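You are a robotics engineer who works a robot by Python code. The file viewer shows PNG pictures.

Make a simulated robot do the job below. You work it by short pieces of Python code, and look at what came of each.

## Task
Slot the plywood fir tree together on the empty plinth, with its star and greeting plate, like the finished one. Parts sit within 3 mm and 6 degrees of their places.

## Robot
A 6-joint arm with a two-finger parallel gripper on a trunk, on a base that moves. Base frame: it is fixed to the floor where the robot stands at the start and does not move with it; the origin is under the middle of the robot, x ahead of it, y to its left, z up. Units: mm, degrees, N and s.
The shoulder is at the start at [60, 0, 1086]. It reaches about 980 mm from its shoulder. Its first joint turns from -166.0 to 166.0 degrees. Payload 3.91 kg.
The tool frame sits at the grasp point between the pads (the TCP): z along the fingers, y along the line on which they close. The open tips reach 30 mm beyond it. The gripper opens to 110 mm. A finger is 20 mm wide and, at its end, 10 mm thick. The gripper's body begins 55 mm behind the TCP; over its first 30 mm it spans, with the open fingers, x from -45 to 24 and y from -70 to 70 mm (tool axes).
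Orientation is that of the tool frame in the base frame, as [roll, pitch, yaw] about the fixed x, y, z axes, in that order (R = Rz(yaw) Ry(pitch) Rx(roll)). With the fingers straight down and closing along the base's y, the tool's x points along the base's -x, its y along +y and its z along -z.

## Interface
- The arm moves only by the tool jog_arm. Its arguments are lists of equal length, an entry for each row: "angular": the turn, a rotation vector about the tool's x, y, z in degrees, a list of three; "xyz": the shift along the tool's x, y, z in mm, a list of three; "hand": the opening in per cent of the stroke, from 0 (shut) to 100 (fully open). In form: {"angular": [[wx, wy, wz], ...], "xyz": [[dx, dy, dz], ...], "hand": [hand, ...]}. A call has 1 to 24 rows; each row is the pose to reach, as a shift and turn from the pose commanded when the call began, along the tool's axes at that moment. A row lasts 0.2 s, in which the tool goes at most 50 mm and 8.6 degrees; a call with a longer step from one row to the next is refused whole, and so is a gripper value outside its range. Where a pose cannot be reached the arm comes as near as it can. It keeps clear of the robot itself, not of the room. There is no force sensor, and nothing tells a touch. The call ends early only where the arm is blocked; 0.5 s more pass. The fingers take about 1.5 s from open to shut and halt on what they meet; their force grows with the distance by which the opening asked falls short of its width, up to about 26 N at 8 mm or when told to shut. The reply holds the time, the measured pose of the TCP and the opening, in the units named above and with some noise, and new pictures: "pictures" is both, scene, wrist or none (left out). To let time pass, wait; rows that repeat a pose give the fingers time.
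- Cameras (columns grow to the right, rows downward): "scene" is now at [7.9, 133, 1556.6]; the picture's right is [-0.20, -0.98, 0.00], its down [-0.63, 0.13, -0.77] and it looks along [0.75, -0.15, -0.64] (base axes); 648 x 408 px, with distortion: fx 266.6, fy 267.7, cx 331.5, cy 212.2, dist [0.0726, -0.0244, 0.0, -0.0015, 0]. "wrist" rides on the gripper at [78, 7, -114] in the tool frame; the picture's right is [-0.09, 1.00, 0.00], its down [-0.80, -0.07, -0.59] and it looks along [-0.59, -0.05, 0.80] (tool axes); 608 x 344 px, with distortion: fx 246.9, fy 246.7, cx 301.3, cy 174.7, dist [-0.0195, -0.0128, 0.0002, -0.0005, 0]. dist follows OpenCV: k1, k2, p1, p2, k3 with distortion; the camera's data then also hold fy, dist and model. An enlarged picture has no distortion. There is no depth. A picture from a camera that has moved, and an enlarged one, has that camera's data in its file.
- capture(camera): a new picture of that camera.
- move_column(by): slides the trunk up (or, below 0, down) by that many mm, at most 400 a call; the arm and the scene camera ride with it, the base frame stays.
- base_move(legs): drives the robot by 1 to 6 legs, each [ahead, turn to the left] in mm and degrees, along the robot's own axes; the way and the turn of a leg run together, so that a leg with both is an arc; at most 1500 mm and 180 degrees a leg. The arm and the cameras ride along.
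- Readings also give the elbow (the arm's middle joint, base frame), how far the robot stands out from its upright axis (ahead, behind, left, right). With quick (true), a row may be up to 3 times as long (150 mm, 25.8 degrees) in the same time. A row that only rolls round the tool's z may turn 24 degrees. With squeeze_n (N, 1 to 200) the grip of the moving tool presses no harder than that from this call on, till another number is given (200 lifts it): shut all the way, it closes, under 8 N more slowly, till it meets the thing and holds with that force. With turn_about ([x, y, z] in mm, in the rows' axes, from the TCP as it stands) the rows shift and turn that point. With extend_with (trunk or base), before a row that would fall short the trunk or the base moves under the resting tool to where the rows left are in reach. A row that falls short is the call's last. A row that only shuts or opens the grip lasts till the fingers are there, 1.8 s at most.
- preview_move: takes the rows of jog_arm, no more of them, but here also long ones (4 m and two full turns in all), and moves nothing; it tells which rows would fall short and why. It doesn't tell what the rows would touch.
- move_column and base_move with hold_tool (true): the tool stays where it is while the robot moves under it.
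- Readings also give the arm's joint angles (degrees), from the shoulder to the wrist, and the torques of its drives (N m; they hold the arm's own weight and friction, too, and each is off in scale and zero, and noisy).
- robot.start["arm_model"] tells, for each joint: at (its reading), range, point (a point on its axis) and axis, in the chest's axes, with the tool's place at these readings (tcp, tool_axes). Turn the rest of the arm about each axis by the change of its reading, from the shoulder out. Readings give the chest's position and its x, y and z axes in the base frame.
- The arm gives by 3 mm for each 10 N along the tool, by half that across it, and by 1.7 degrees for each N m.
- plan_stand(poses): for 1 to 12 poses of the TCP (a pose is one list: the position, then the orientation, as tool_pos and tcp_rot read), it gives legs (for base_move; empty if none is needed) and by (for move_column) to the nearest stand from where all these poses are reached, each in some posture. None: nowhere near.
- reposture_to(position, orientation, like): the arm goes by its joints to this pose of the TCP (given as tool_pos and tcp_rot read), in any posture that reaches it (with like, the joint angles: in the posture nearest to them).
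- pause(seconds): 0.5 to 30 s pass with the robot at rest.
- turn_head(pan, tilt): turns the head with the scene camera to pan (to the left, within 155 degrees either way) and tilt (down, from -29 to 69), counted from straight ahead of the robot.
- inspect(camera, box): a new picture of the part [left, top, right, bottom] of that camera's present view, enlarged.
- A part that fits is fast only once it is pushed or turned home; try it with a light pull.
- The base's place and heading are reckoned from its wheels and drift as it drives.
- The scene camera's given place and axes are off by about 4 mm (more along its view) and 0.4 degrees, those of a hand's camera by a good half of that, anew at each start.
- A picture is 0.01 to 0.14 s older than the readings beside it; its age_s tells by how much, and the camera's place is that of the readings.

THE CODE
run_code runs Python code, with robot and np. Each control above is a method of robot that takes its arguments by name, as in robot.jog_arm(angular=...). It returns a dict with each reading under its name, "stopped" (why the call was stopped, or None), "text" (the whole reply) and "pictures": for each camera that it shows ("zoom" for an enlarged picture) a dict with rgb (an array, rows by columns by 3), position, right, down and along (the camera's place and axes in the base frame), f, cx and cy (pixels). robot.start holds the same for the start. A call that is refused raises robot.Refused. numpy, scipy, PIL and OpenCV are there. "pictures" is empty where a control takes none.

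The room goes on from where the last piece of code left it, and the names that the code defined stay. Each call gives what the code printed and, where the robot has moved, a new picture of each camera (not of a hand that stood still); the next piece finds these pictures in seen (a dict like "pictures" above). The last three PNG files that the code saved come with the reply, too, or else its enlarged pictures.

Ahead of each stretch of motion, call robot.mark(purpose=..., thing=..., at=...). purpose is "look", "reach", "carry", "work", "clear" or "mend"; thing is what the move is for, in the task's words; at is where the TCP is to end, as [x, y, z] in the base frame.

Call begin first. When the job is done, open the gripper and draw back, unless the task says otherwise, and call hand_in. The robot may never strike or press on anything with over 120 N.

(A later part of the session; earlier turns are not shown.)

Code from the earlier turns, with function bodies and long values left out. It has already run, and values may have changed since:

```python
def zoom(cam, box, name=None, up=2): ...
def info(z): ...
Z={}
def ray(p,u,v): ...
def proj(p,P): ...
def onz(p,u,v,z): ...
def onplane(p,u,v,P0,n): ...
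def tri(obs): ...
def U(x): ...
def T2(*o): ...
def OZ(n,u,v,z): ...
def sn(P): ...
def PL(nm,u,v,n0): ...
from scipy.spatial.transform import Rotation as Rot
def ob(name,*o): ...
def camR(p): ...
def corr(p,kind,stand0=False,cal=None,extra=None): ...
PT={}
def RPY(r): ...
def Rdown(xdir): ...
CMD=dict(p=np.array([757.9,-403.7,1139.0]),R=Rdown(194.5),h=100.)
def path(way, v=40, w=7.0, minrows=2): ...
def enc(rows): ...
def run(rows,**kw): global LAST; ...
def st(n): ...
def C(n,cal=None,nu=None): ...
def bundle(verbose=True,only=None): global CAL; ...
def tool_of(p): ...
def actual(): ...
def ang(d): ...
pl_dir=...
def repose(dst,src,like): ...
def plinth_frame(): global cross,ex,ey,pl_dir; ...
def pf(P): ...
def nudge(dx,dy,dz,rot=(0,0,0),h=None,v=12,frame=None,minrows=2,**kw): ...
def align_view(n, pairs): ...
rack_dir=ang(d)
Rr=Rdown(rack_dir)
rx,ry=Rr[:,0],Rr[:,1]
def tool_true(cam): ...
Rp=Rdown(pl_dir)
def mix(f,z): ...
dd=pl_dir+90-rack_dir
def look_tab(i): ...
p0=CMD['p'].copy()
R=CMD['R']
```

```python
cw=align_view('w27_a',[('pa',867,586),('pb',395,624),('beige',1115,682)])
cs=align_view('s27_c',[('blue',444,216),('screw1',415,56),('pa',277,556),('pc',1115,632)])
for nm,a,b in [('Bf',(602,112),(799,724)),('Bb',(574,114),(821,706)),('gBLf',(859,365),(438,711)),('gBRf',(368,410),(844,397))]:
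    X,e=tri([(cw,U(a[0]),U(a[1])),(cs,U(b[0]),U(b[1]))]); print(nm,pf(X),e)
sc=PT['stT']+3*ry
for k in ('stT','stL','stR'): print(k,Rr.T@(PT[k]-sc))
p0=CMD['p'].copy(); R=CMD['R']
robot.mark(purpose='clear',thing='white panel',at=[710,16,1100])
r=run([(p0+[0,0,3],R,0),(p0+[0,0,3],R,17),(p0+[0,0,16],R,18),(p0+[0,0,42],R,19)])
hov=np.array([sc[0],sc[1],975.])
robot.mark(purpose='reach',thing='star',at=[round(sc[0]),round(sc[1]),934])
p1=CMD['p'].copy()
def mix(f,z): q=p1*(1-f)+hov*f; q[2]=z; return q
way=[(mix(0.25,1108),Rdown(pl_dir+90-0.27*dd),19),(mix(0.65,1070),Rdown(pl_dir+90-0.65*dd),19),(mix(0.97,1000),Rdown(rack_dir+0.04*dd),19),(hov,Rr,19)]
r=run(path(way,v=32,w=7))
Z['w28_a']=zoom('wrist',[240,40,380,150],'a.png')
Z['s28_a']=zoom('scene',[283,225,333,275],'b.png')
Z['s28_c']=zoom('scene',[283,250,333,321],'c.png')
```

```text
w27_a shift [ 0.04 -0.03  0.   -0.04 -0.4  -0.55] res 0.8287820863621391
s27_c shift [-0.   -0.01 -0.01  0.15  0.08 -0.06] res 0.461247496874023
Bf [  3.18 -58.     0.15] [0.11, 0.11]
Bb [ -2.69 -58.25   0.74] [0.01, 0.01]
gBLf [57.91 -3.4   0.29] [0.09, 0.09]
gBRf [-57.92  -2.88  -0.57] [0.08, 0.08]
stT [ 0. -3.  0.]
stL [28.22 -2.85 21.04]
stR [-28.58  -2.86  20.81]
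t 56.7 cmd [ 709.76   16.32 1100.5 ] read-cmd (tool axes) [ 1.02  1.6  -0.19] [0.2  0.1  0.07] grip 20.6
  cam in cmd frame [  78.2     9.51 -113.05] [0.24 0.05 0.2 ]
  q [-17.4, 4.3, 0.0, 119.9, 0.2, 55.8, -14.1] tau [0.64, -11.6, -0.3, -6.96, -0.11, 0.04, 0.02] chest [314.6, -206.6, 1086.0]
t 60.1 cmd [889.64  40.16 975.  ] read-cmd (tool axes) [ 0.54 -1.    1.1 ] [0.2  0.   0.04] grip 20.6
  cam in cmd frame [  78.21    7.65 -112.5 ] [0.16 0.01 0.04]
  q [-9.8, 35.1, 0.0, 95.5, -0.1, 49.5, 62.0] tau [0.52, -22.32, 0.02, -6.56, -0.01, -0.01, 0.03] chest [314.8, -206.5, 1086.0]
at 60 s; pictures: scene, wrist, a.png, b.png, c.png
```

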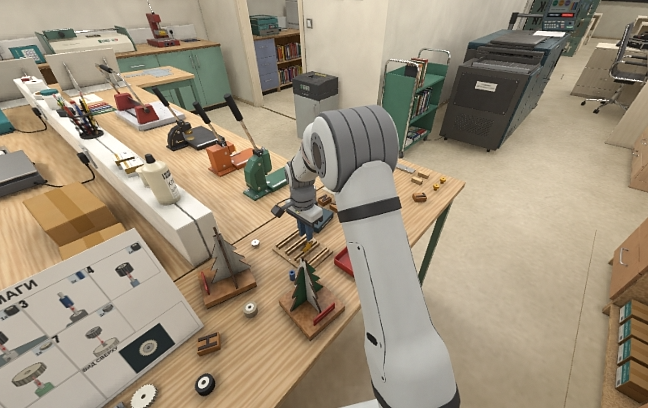

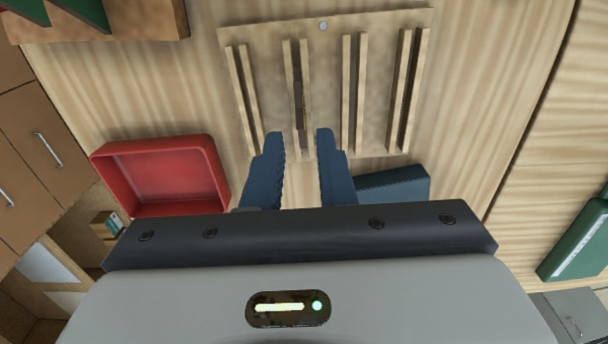

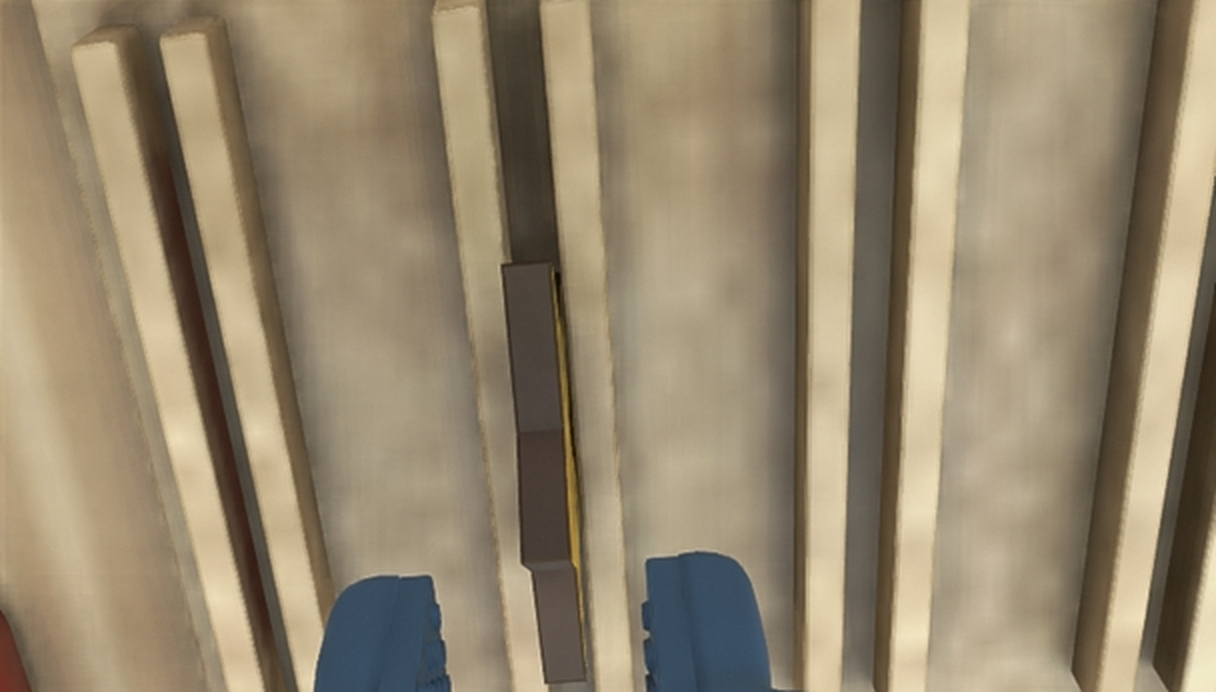

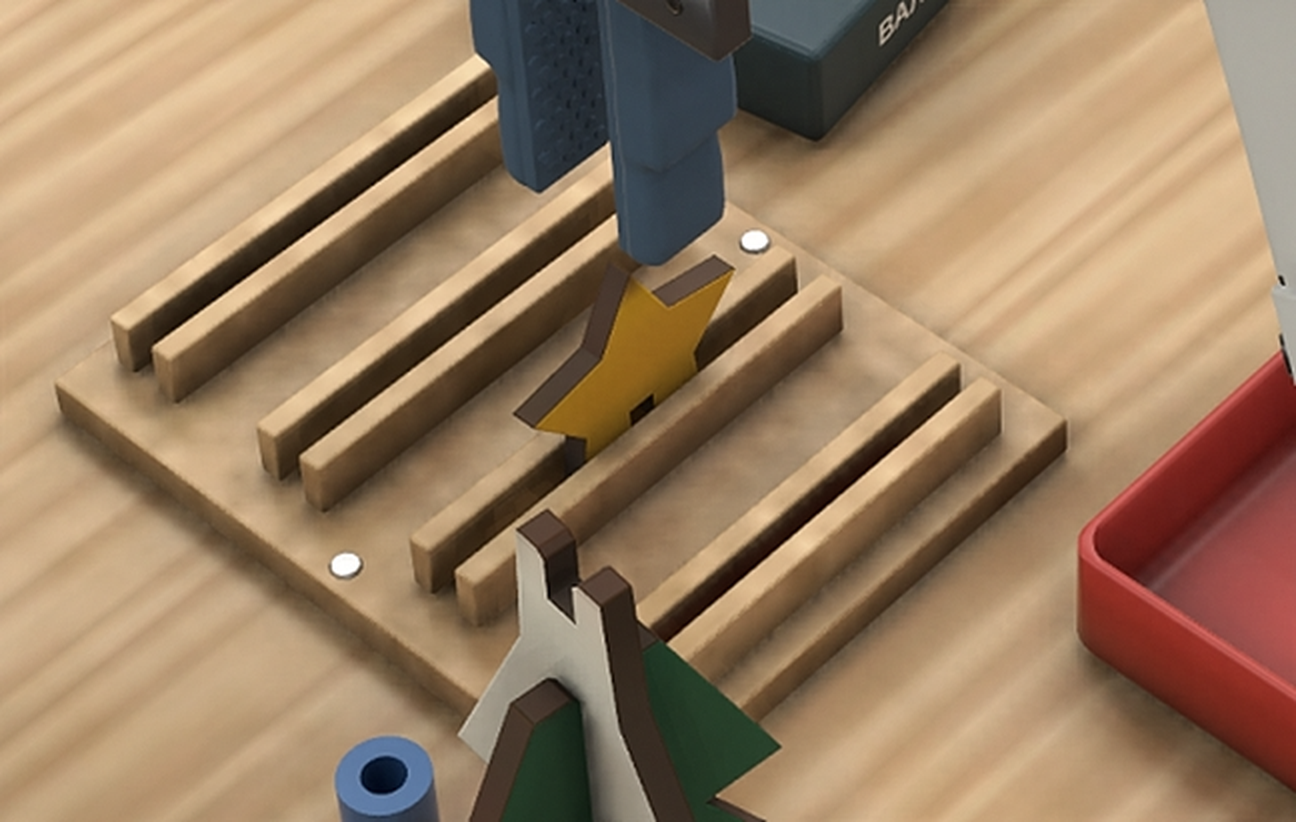

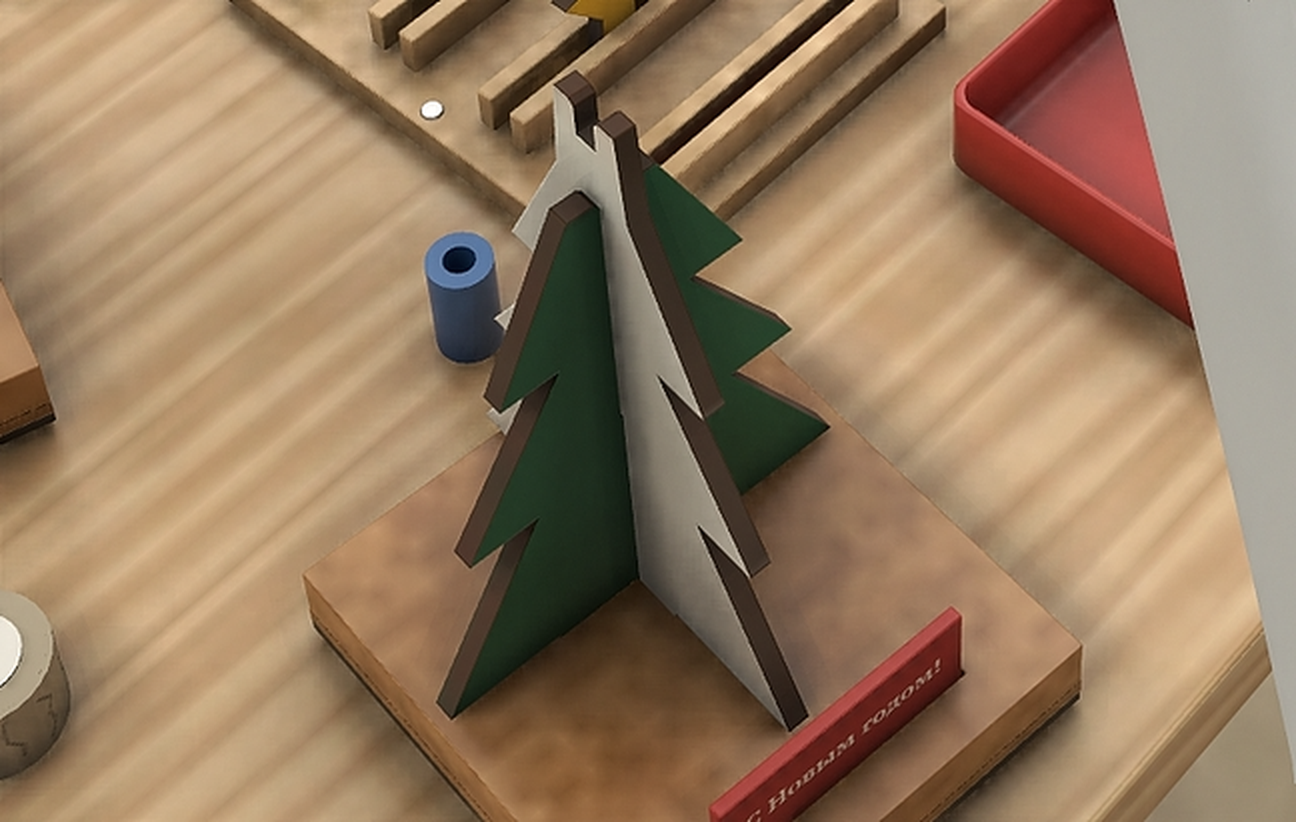

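```python
cw=align_view('w28_a',[('stL',502,265),('stT',521,564),('stR',543,684)])
cs=align_view('s28_a',[('blue',384,775),('screw1',345,565),('screw2',754,241),('stL',536,429),('stR',735,269)])
tp,tR=tool_true(cw); print('tool-cmd',Rr.T@(tp-CMD['p']),np.degrees(Rot.from_matrix(Rr.T@tR).as_rotvec()))
for k in ('stT','stL','stR'): print(k,tR.T@(PT[k]-tp))
for nm,q in dict(top=(632,274),inL=(601,359),inR=(668,308),slL=(630,410),slR=(652,393),inBL=(585,439),inBR=(694,356)).items():
    X=onplane(cs,U(q[0]),U(q[1]),PT['stL'],ry); print(nm,Rr.T@(X-sc))
for nm,q in dict(wTfar=(517,528),wTnear=(602,607),nFar=(549,600),nNear=(576,624)).items():
    X=onplane(cs,U(q[0]),U(q[1]),cross+3.1*ex,ex); print(nm,pf(X))
```

```text
w28_a shift [-0.04  0.03 -0.01  0.68 -0.4   0.15] res 0.853105555419404
s28_a shift [-0.01 -0.    0.02 -0.04  0.14  0.09] res 0.9607709784901317
tool-cmd [-0.74  0.64  1.08] [ 0.15 -0.04  0.02]
stT [ 0.77 -3.51 48.48]
stL [29.   -3.31 69.5 ]
stR [-27.8   -3.31  69.3 ]
top [-0.63 -2.85  0.44]
inL [ 9.39 -2.85 16.6 ]
inR [-9.42 -2.85 17.12]
slL [ 3.   -2.85 36.83]
slR [-3.27 -2.85 37.02]
inBL [15.53 -2.85 34.86]
inBR [-15.49  -2.85  36.11]
wTfar [  3.1    9.25 166.8 ]
wTnear [  3.1  -10.81 166.66]
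nFar [  3.1    2.85 156.14]
nNear [  3.1   -3.63 156.43]
at 60 s; pictures: none, as the robot has not moved
```

```python
g=CMD['p']+rx*0.5-ry*0.6; g[2]=CMD['p'][2]-41
robot.mark(purpose='reach',thing='star',at=g.round(0).tolist())
rows=path([(g+[0,0,25],Rr,18),(g,Rr,17)],v=22)+[(g,Rr,0)]
r=run(rows)
Z['w29_a']=zoom('wrist',[240,70,380,190],'a.png')
Z['s29_a']=zoom('scene',[283,225,333,275],'b.png')
```

```text
t 61.6 cmd [888.88  39.99 934.  ] read-cmd (tool axes) [-1.27 -0.14 -0.3 ] [0.1  0.   0.04] grip 5.3
  cam in cmd frame [  77.6     6.95 -114.5 ] [ 0.09 -0.01  0.1 ]
  q [-9.7, 38.5, 0.0, 96.8, -0.1, 44.8, 61.9] tau [0.67, -22.8, -0.44, -5.85, -0.11, 0.19, 0.07] chest [314.8, -206.5, 1086.0]
at 62 s; pictures: scene, wrist, a.png, b.png
```

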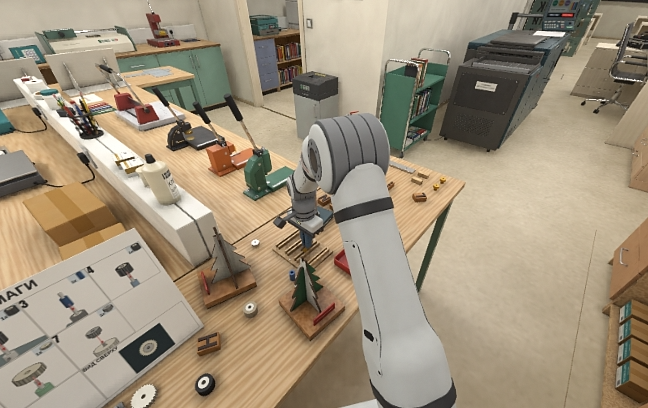

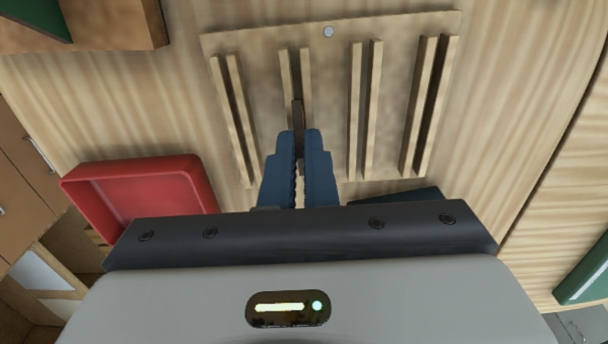

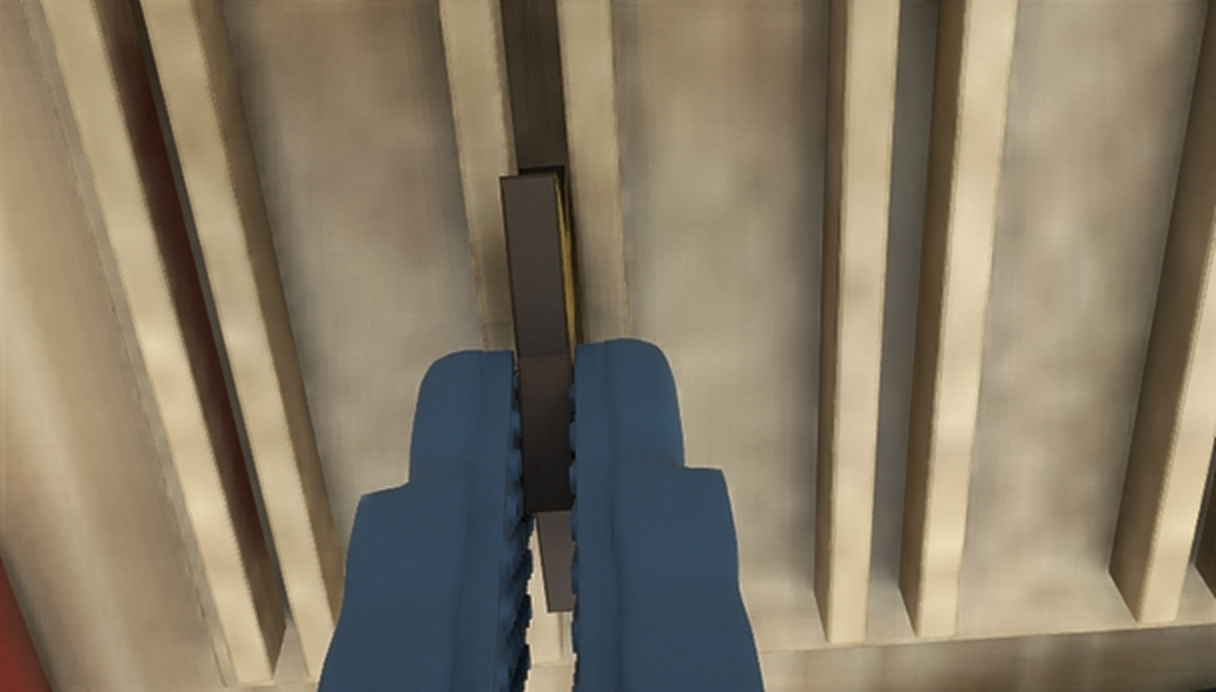

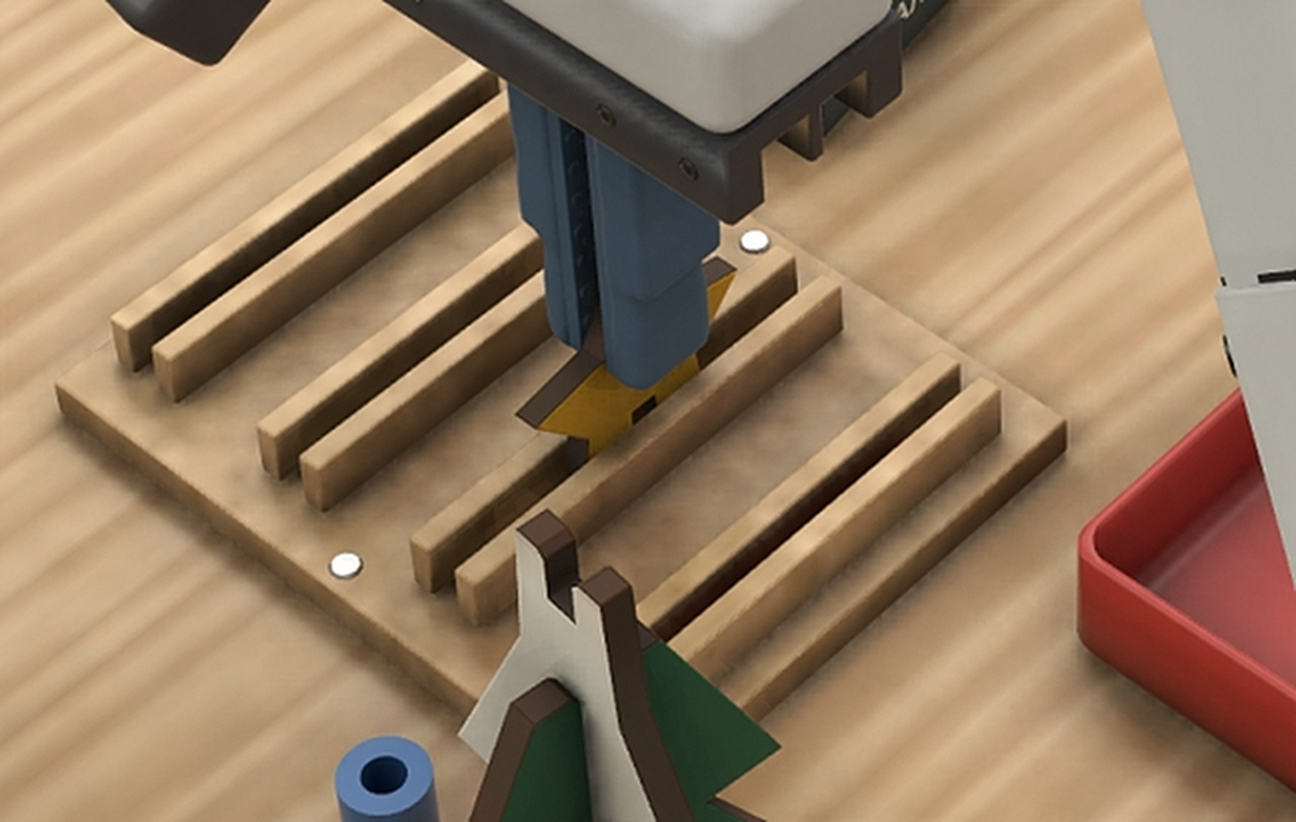

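```python
p0=CMD['p'].copy()
tgt=np.array([cross[0],cross[1],1112.5])
robot.mark(purpose='carry',thing='star',at=[round(cross[0]),round(cross[1]),1088])
def mix(f,z): q=p0*(1-f)+tgt*f; q[2]=z; return q
way=[(p0+[0,0,32],Rr,0),(mix(0.15,1040),Rdown(rack_dir-1),0),(mix(0.5,1118),Rdown(rack_dir-3.5),0),(mix(0.85,1140),Rp,0),(mix(1,1130),Rp,0),(tgt,Rp,0)]
r=run(path(way,v=32))
Z['w30_a']=zoom('wrist',[240,70,380,190],'a.png')
Z['s30_a']=zoom('scene',[286,240,326,280],'b.png')
Z['w30_b']=zoom('wrist',[190,0,410,170],'c.png')
```

```text
t 64.7 cmd [ 709.7    15.89 1112.5 ] read-cmd (tool axes) [-2.6  -0.82 -0.3 ] [0.1  0.2  0.17] grip 5.2
  cam in cmd frame [  75.49    6.73 -113.1 ] [0.05 0.27 0.06]
  q [-16.9, 3.6, 0.0, 118.6, 0.2, 57.9, 75.4] tau [0.75, -10.33, -0.11, -7.58, -0.04, -0.09, 0.0] chest [314.6, -206.6, 1086.0]
at 65 s; pictures: scene, wrist, a.png, b.png, c.png
```

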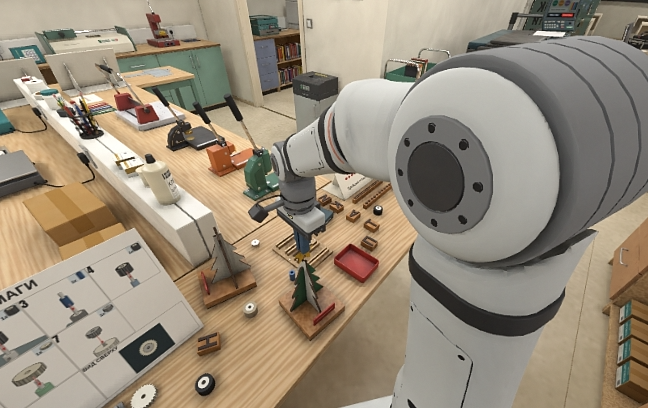

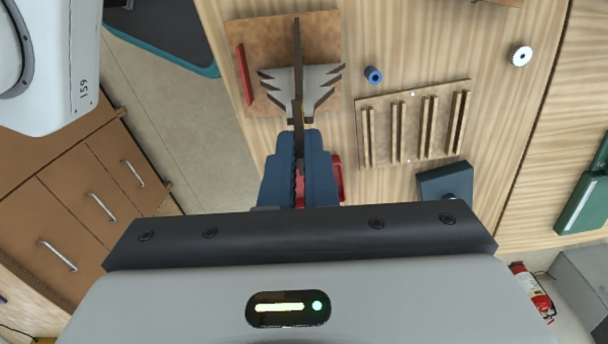

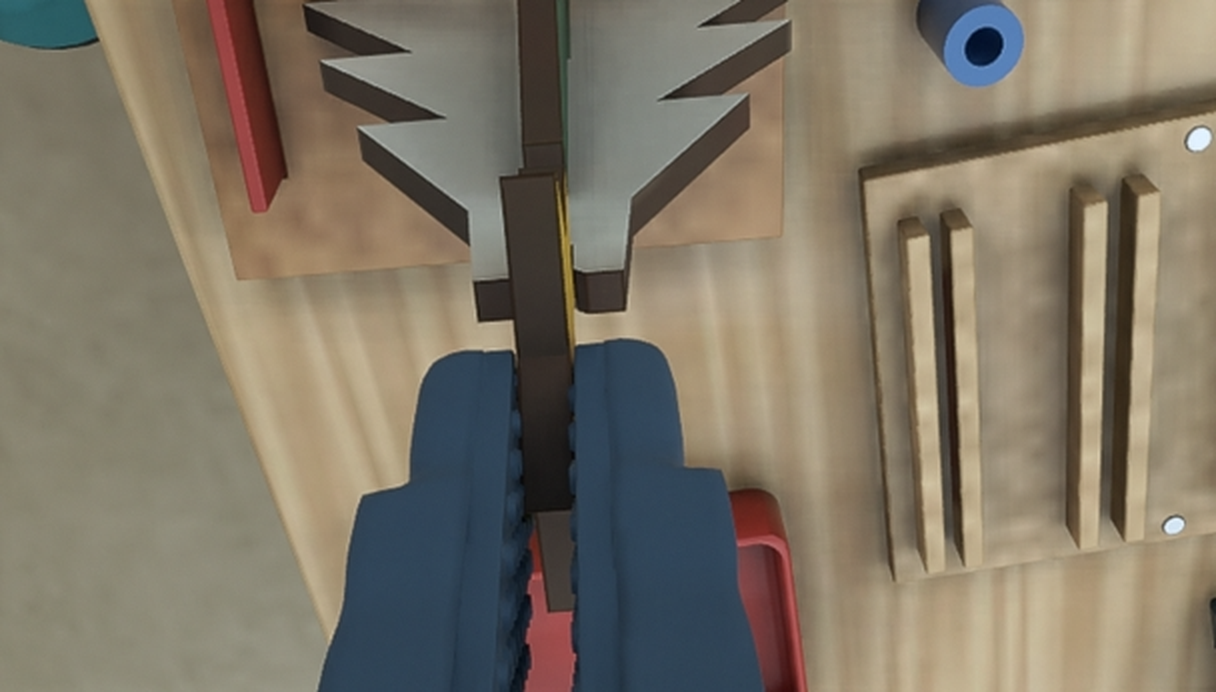

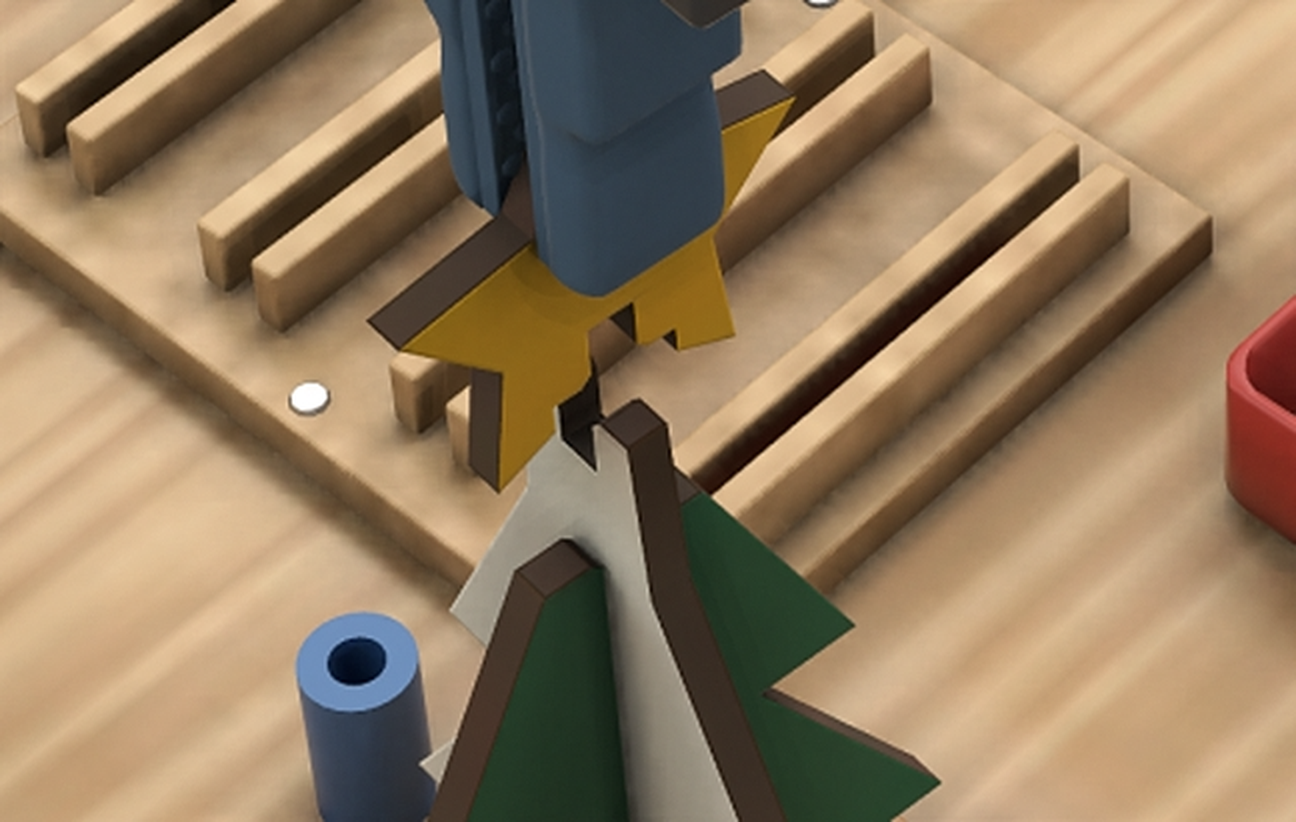

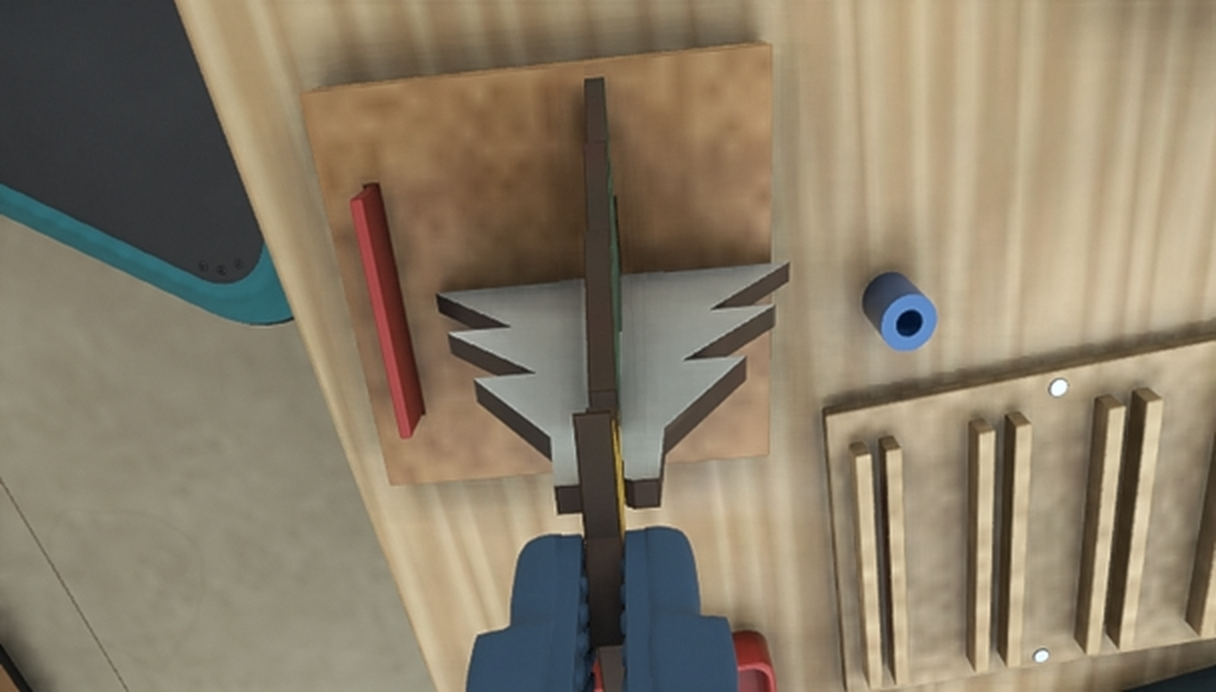

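```python
cw=align_view('w30_b',[('pa',772,43),('pd',302,93),('pc',390,486),('pb',769,454),('blue',909,320),('screw1',1058,387),('screw2',1041,656)])
def same(n,cam):
    q=dict(Z[n]); q.update({k:cam[k] for k in ('position','right','down','along')}); return q
cwa=same('w30_a',cw)
cs=align_view('s30_a',[('blue',356,661),('screw1',309,398)])
cs28=align_view('s28_a',[('blue',384,775),('screw1',345,565),('screw2',754,241)])
G={}
for nm,a,b in [('wNf',(474,282),(628,450)),('wNb',(478,322),(666,421)),('gT',(523,145),(545,600)),('gTb',(561,142),(513,574)),('sLf',(500,177),(400,352)),('sLb',(556,173),(367,321)),('sRf',(548,611),(796,98)),('sInf',(519,358),(531,247))]:
    X,e=tri([(cwa,U(a[0]),U(a[1])),(cs,U(b[0]),U(b[1]))]); G[nm]=X; print(nm,pf(X),e)
X,e=tri([(cwa,U(625),U(269)),(cs28,U(517),U(528))]); G['wFf']=X; print('wFf',pf(X),e)
tp,tR=tool_true(cw); print('tool',pf(tp),np.degrees(Rot.from_matrix(Rp.T@tR).as_rotvec()))
P0=np.mean([G['sLf'],G['sRf']],0)
for nm,q in dict(slL=(589,332),slR=(634,300),mR=(637,341),mL=(592,372),stepR=(675,328),stepRb=(678,350),legR=(736,335),legL=(498,493),inL=(501,373),inR=(714,237)).items():
    X=onplane(cs,U(q[0]),U(q[1]),P0,tR[:,1]); print(nm,pf(X))
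for nm,q in dict(nF=(562,440),nN=(597,472)).items():
    X=onplane(cs,U(q[0]),U(q[1]),G['wNf'],ex); print(nm,pf(X))
```

```text
w30_b shift [-0.03  0.06 -0.    0.43 -0.03  0.8 ] res 1.364887708868821
s30_a shift [-0.   -0.01 -0.01  0.01  0.   -0.01] res 0.35376625037196163
s28_a shift [-0.01  0.    0.03 -0.02  0.1   0.04] res 0.5552941458382179
wNf [  2.88 -10.23 166.04] [0.07, 0.07]
wNb [ -2.63 -10.32 166.7 ] [0.02, 0.02]
gT [ 12.02  -3.37 140.1 ] [0.12, 0.12]
gTb [ 12.3    2.12 140.34] [0.35, 0.35]
sLf [ 26.86  -3.02 195.96] [0.02, 0.02]
sLb [ 26.93   2.88 196.24] [0.07, 0.07]
sRf [-29.91  -3.15 195.81] [0.06, 0.06]
sInf [  7.94  -2.92 199.15] [0.39, 0.39]
wFf [  2.77   9.76 165.91] [0.09, 0.09]
tool [ -2.47   0.15 225.55] [0.01 0.24 0.03]
slL [  1.87  -3.09 179.69]
slR [ -4.74  -3.09 180.08]
mR [ -4.61  -3.09 173.02]
mL [  2.03  -3.09 172.84]
stepR [-10.1   -3.1  170.99]
stepRb [-10.25  -3.1  166.98]
legR [-18.76  -3.1  162.95]
legL [ 16.59  -3.08 163.22]
inL [ 14.26  -3.08 182.41]
inR [-16.72  -3.1  181.77]
nF [  2.88   3.44 155.67]
nN [  2.88  -3.25 155.79]
at 65 s; pictures: none, as the robot has not moved
```

```python
p0=CMD['p'].copy(); q=p0+1.4*ex
r=run([(q-[0,0,z],Rp,0) for z in (1.5,4.5,8,11)])
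Z['w31_a']=zoom('wrist',[240,70,380,190],'a.png')
Z['s31_a']=zoom('scene',[286,240,326,280],'b.png')
Z['w31_b']=zoom('wrist',[190,0,410,170],'c.png')
```

```text
t 65.9 cmd [ 708.69   16.87 1101.5 ] read-cmd (tool axes) [-1.75 -0.07 -0.6 ] [0.1  0.2  0.17] grip 5.2
  cam in cmd frame [  76.85    6.56 -115.1 ] [0.14 0.24 0.09]
  q [-17.2, 4.3, 0.0, 119.7, 0.2, 56.1, 75.7] tau [0.69, -11.14, -0.06, -7.23, 0.0, 0.02, 0.02] chest [314.6, -206.6, 1086.0]
at 66 s; pictures: scene, wrist, a.png, b.png, c.png
```

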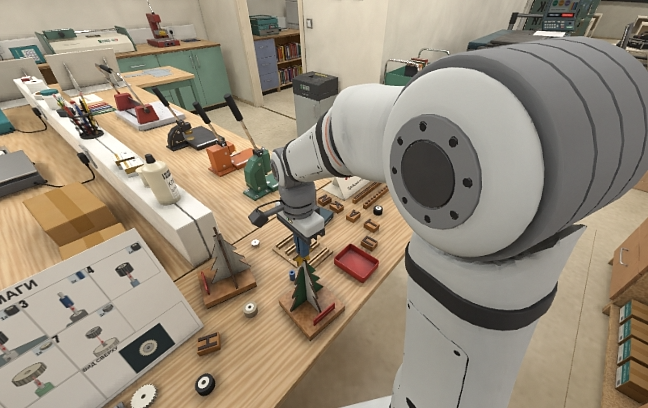

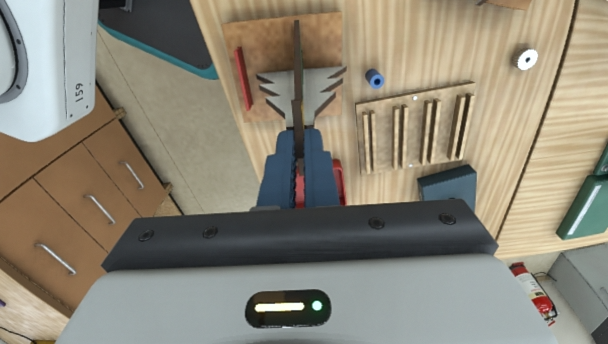

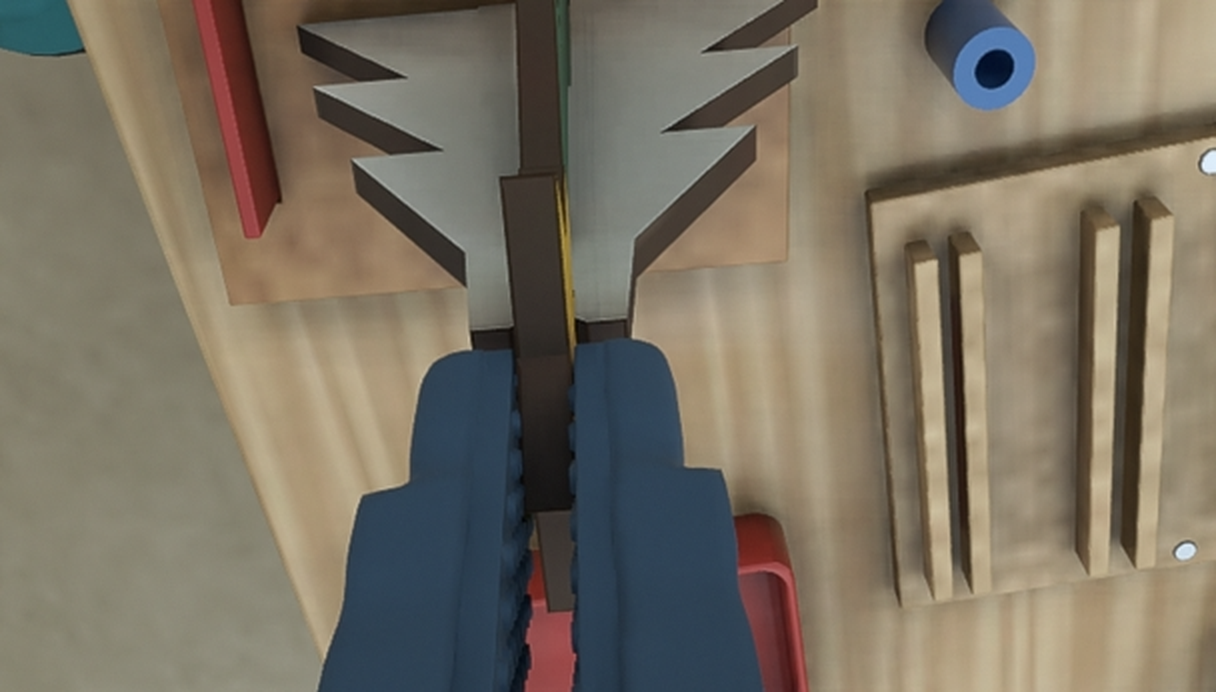

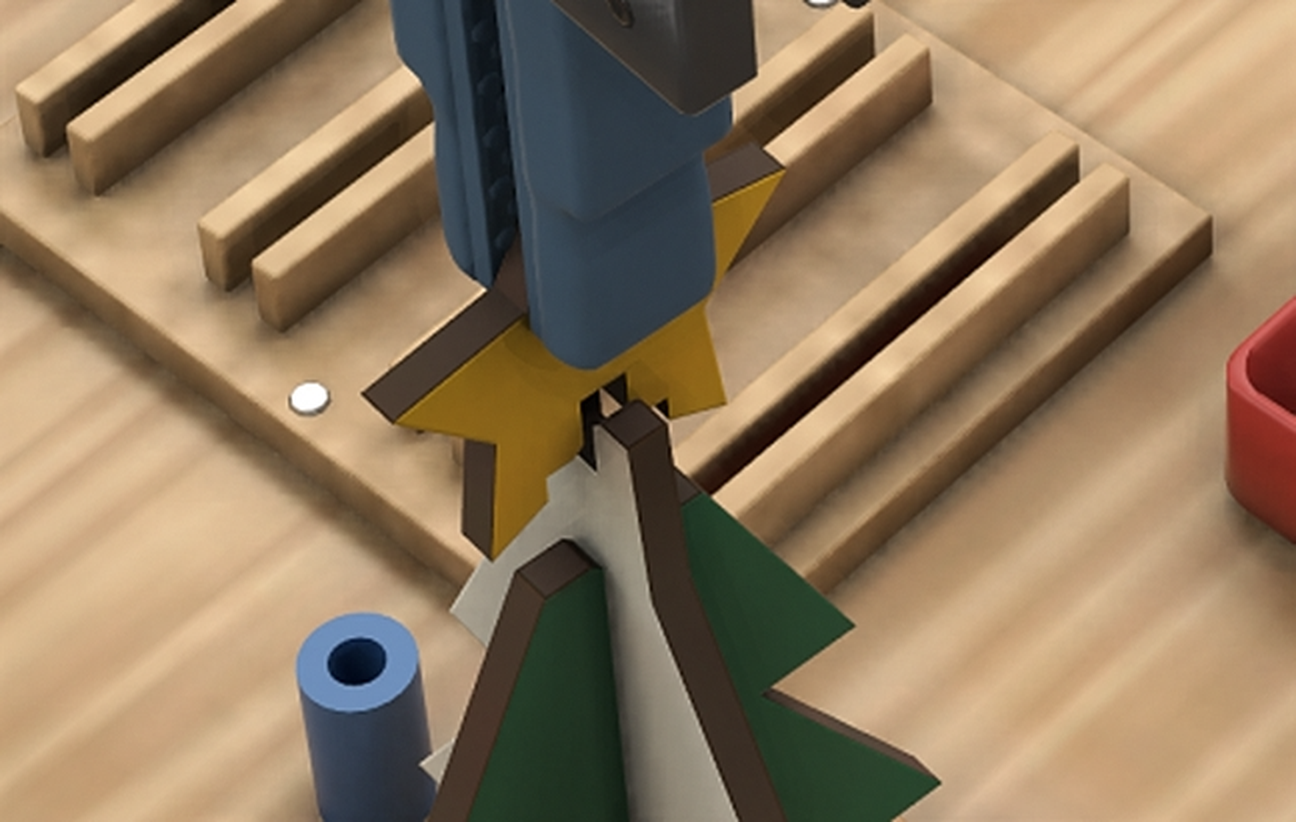

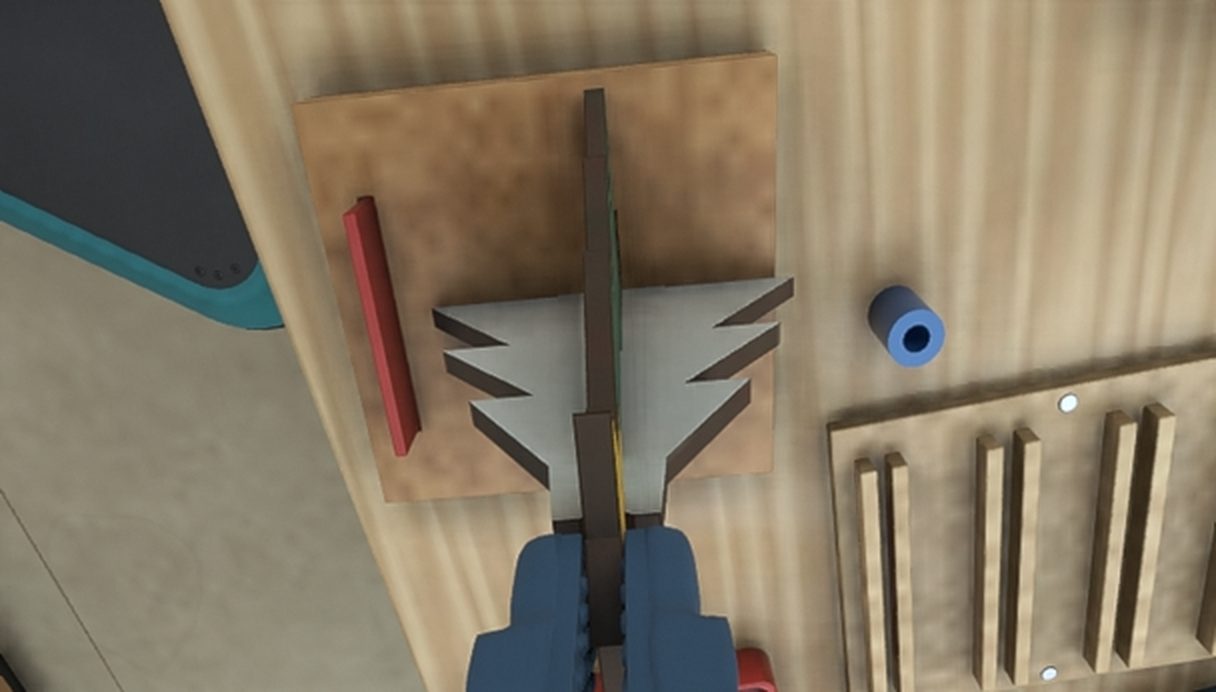

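```python
cw=align_view('w31_b',[('pa',777,54),('pd',296,104),('pc',386,502),('pb',772,470),('blue',915,338),('screw1',1068,402),('screw2',1049,674)])
cwa=same('w31_a',cw)
cs=align_view('s31_a',[('blue',356,661),('screw1',309,398)])
G={}
for nm,a,b in [('wNf',(470,331),(628,450)),('sLf',(500,177),(393,426)),('sLb',(556,173),(361,394)),('sRf',(548,611),(785,170))]:
    X,e=tri([(cwa,U(a[0]),U(a[1])),(cs,U(b[0]),U(b[1]))]); G[nm]=X; print(nm,pf(X),e)
X,e=tri([(cwa,U(627),U(318)),(cs28,U(517),U(528))]); print('wFf',pf(X),e)
tp,tR=tool_true(cw); print('tool',pf(tp),np.degrees(Rot.from_matrix(Rp.T@tR).as_rotvec()))
P0=np.mean([G['sLf'],G['sRf']],0)
for nm,q in dict(slL=(580,402),slR=(625,371),legR=(726,403),legL=(492,561)).items():
    X=onplane(cs,U(q[0]),U(q[1]),P0,tR[:,1]); print(nm,pf(X))
```

```text
w31_b shift [-0.03  0.1  -0.03  0.9   0.13  0.31] res 1.2174583176868055
s31_a shift [-0.   -0.01 -0.01  0.02 -0.02 -0.  ] res 0.3575162842187751
wNf [  3.   -10.45 166.39] [0.14, 0.14]
sLf [ 28.96  -3.01 185.17] [0.12, 0.12]
sLb [ 28.97   2.94 185.46] [0.11, 0.11]
sRf [-27.79  -3.14 185.47] [0.34, 0.34]
wFf [  2.79   9.61 166.13] [0.02, 0.02]
tool [  0.     0.31 216.11] [0.09 0.21 0.  ]
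slL [  4.14  -3.1  169.22]
slR [ -2.51  -3.1  169.38]
legR [-16.48  -3.13 152.45]
legL [ 18.58  -3.12 152.59]
at 66 s; pictures: none, as the robot has not moved
```

```python
robot.mark(purpose='work',thing='star',at=[709,16,1088])
p0=CMD['p'].copy(); q=p0-0.5*ex-0.15*ey
r=run([(q-[0,0,z],Rp,0) for z in (1.5,3.5,5.5,7.8)])
Z['w32_a']=zoom('wrist',[240,70,380,190],'a.png')
Z['s32_a']=zoom('scene',[286,240,326,280],'b.png')
```

```text
t 67.1 cmd [ 708.95   16.41 1093.7 ] read-cmd (tool axes) [-0.68  0.09  0.  ] [0.1  0.2  0.17] grip 5.2
  cam in cmd frame [  77.13    7.34 -114.1 ] [0.15 0.21 0.1 ]
  q [-17.2, 4.9, 0.0, 120.3, 0.2, 54.9, 75.7] tau [0.66, -11.25, -0.41, -7.08, -0.02, 0.02, 0.01] chest [314.7, -206.6, 1086.0]
at 67 s; pictures: scene, wrist, a.png, b.png
```

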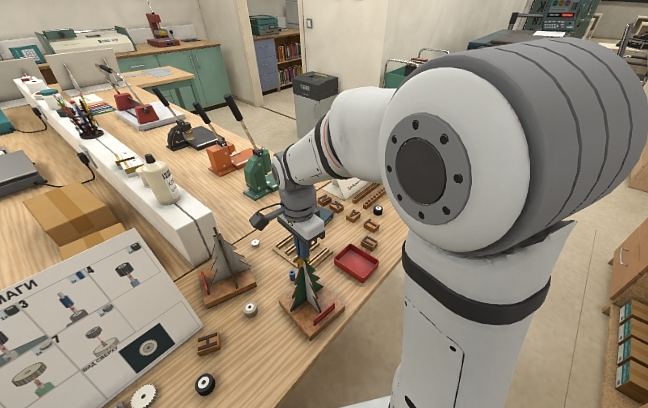

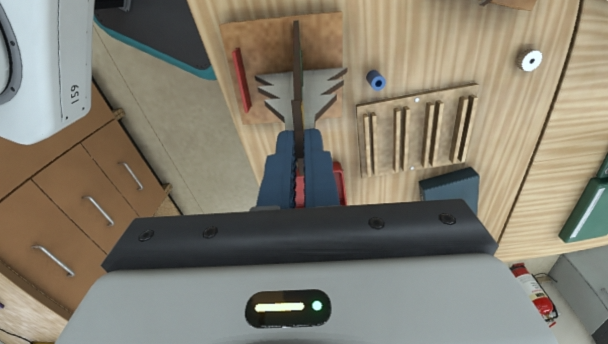

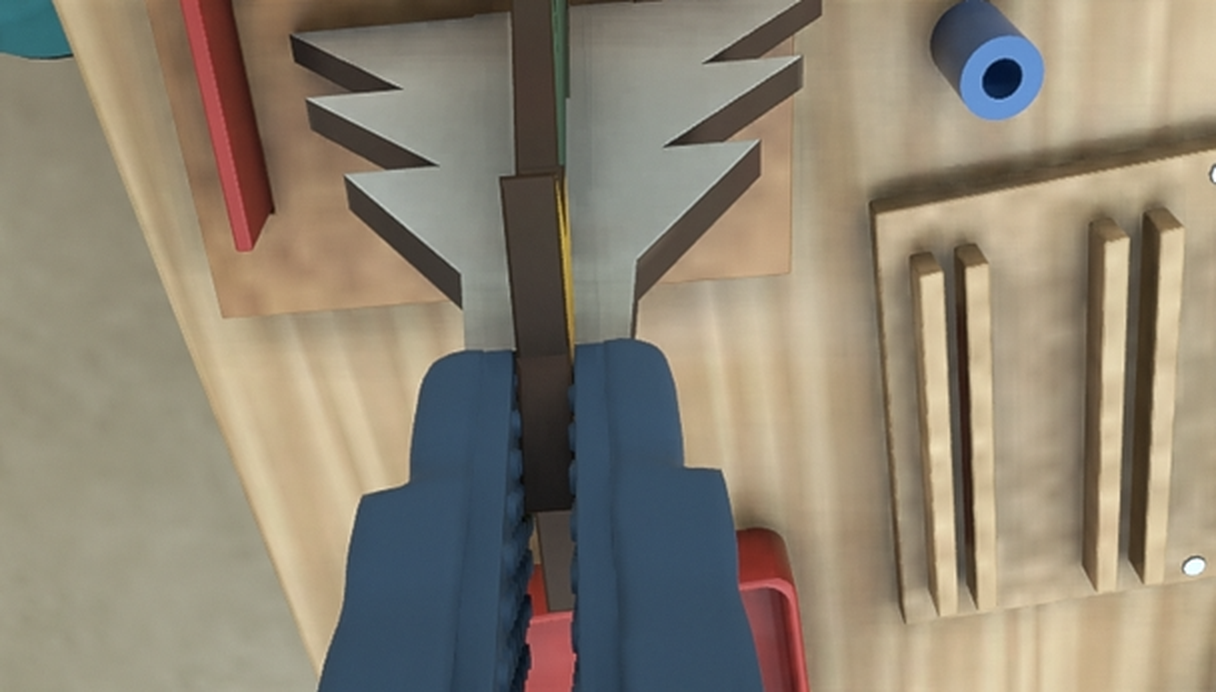

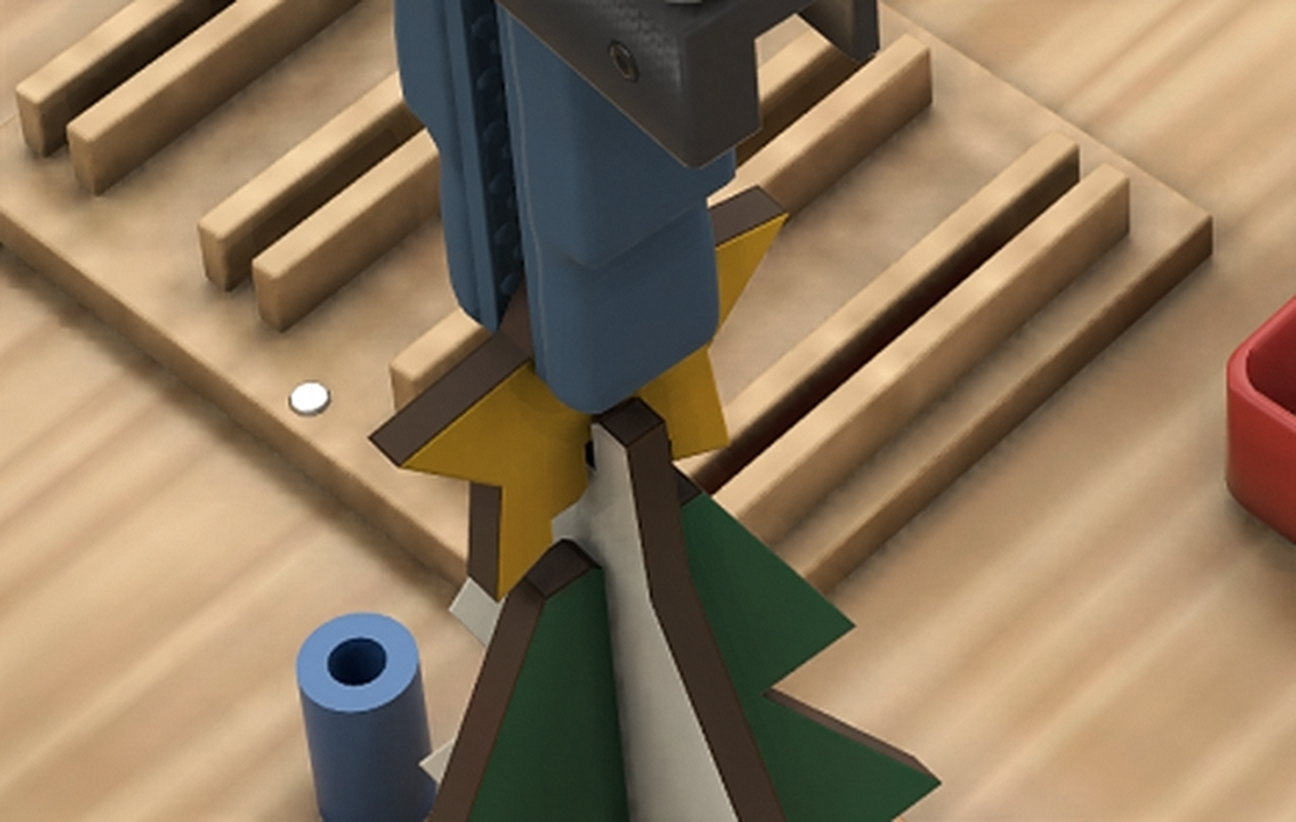

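```python
r=nudge(0,0,-8.2,v=4)
Z['w33_a']=zoom('wrist',[240,70,380,190],'a.png')
Z['s33_a']=zoom('scene',[286,240,326,280],'b.png')
Z['w33_b']=zoom('wrist',[190,0,410,170],'c.png')
```

```text
t 68.2 cmd [ 708.95   16.41 1085.5 ] read-cmd (tool axes) [-0.42  1.08 -3.6 ] [-0.1   0.1   0.17] grip 5.2
  cam in cmd frame [  77.04    8.4  -116.7 ] [0.04 0.17 0.09]
  q [-17.2, 5.4, 0.0, 120.8, 0.2, 53.9, 75.7] tau [0.76, -8.07, -0.37, -4.89, 0.03, 0.03, 0.0] chest [314.2, -206.9, 1086.1]
at 68 s; pictures: scene, wrist, a.png, b.png, c.png
```

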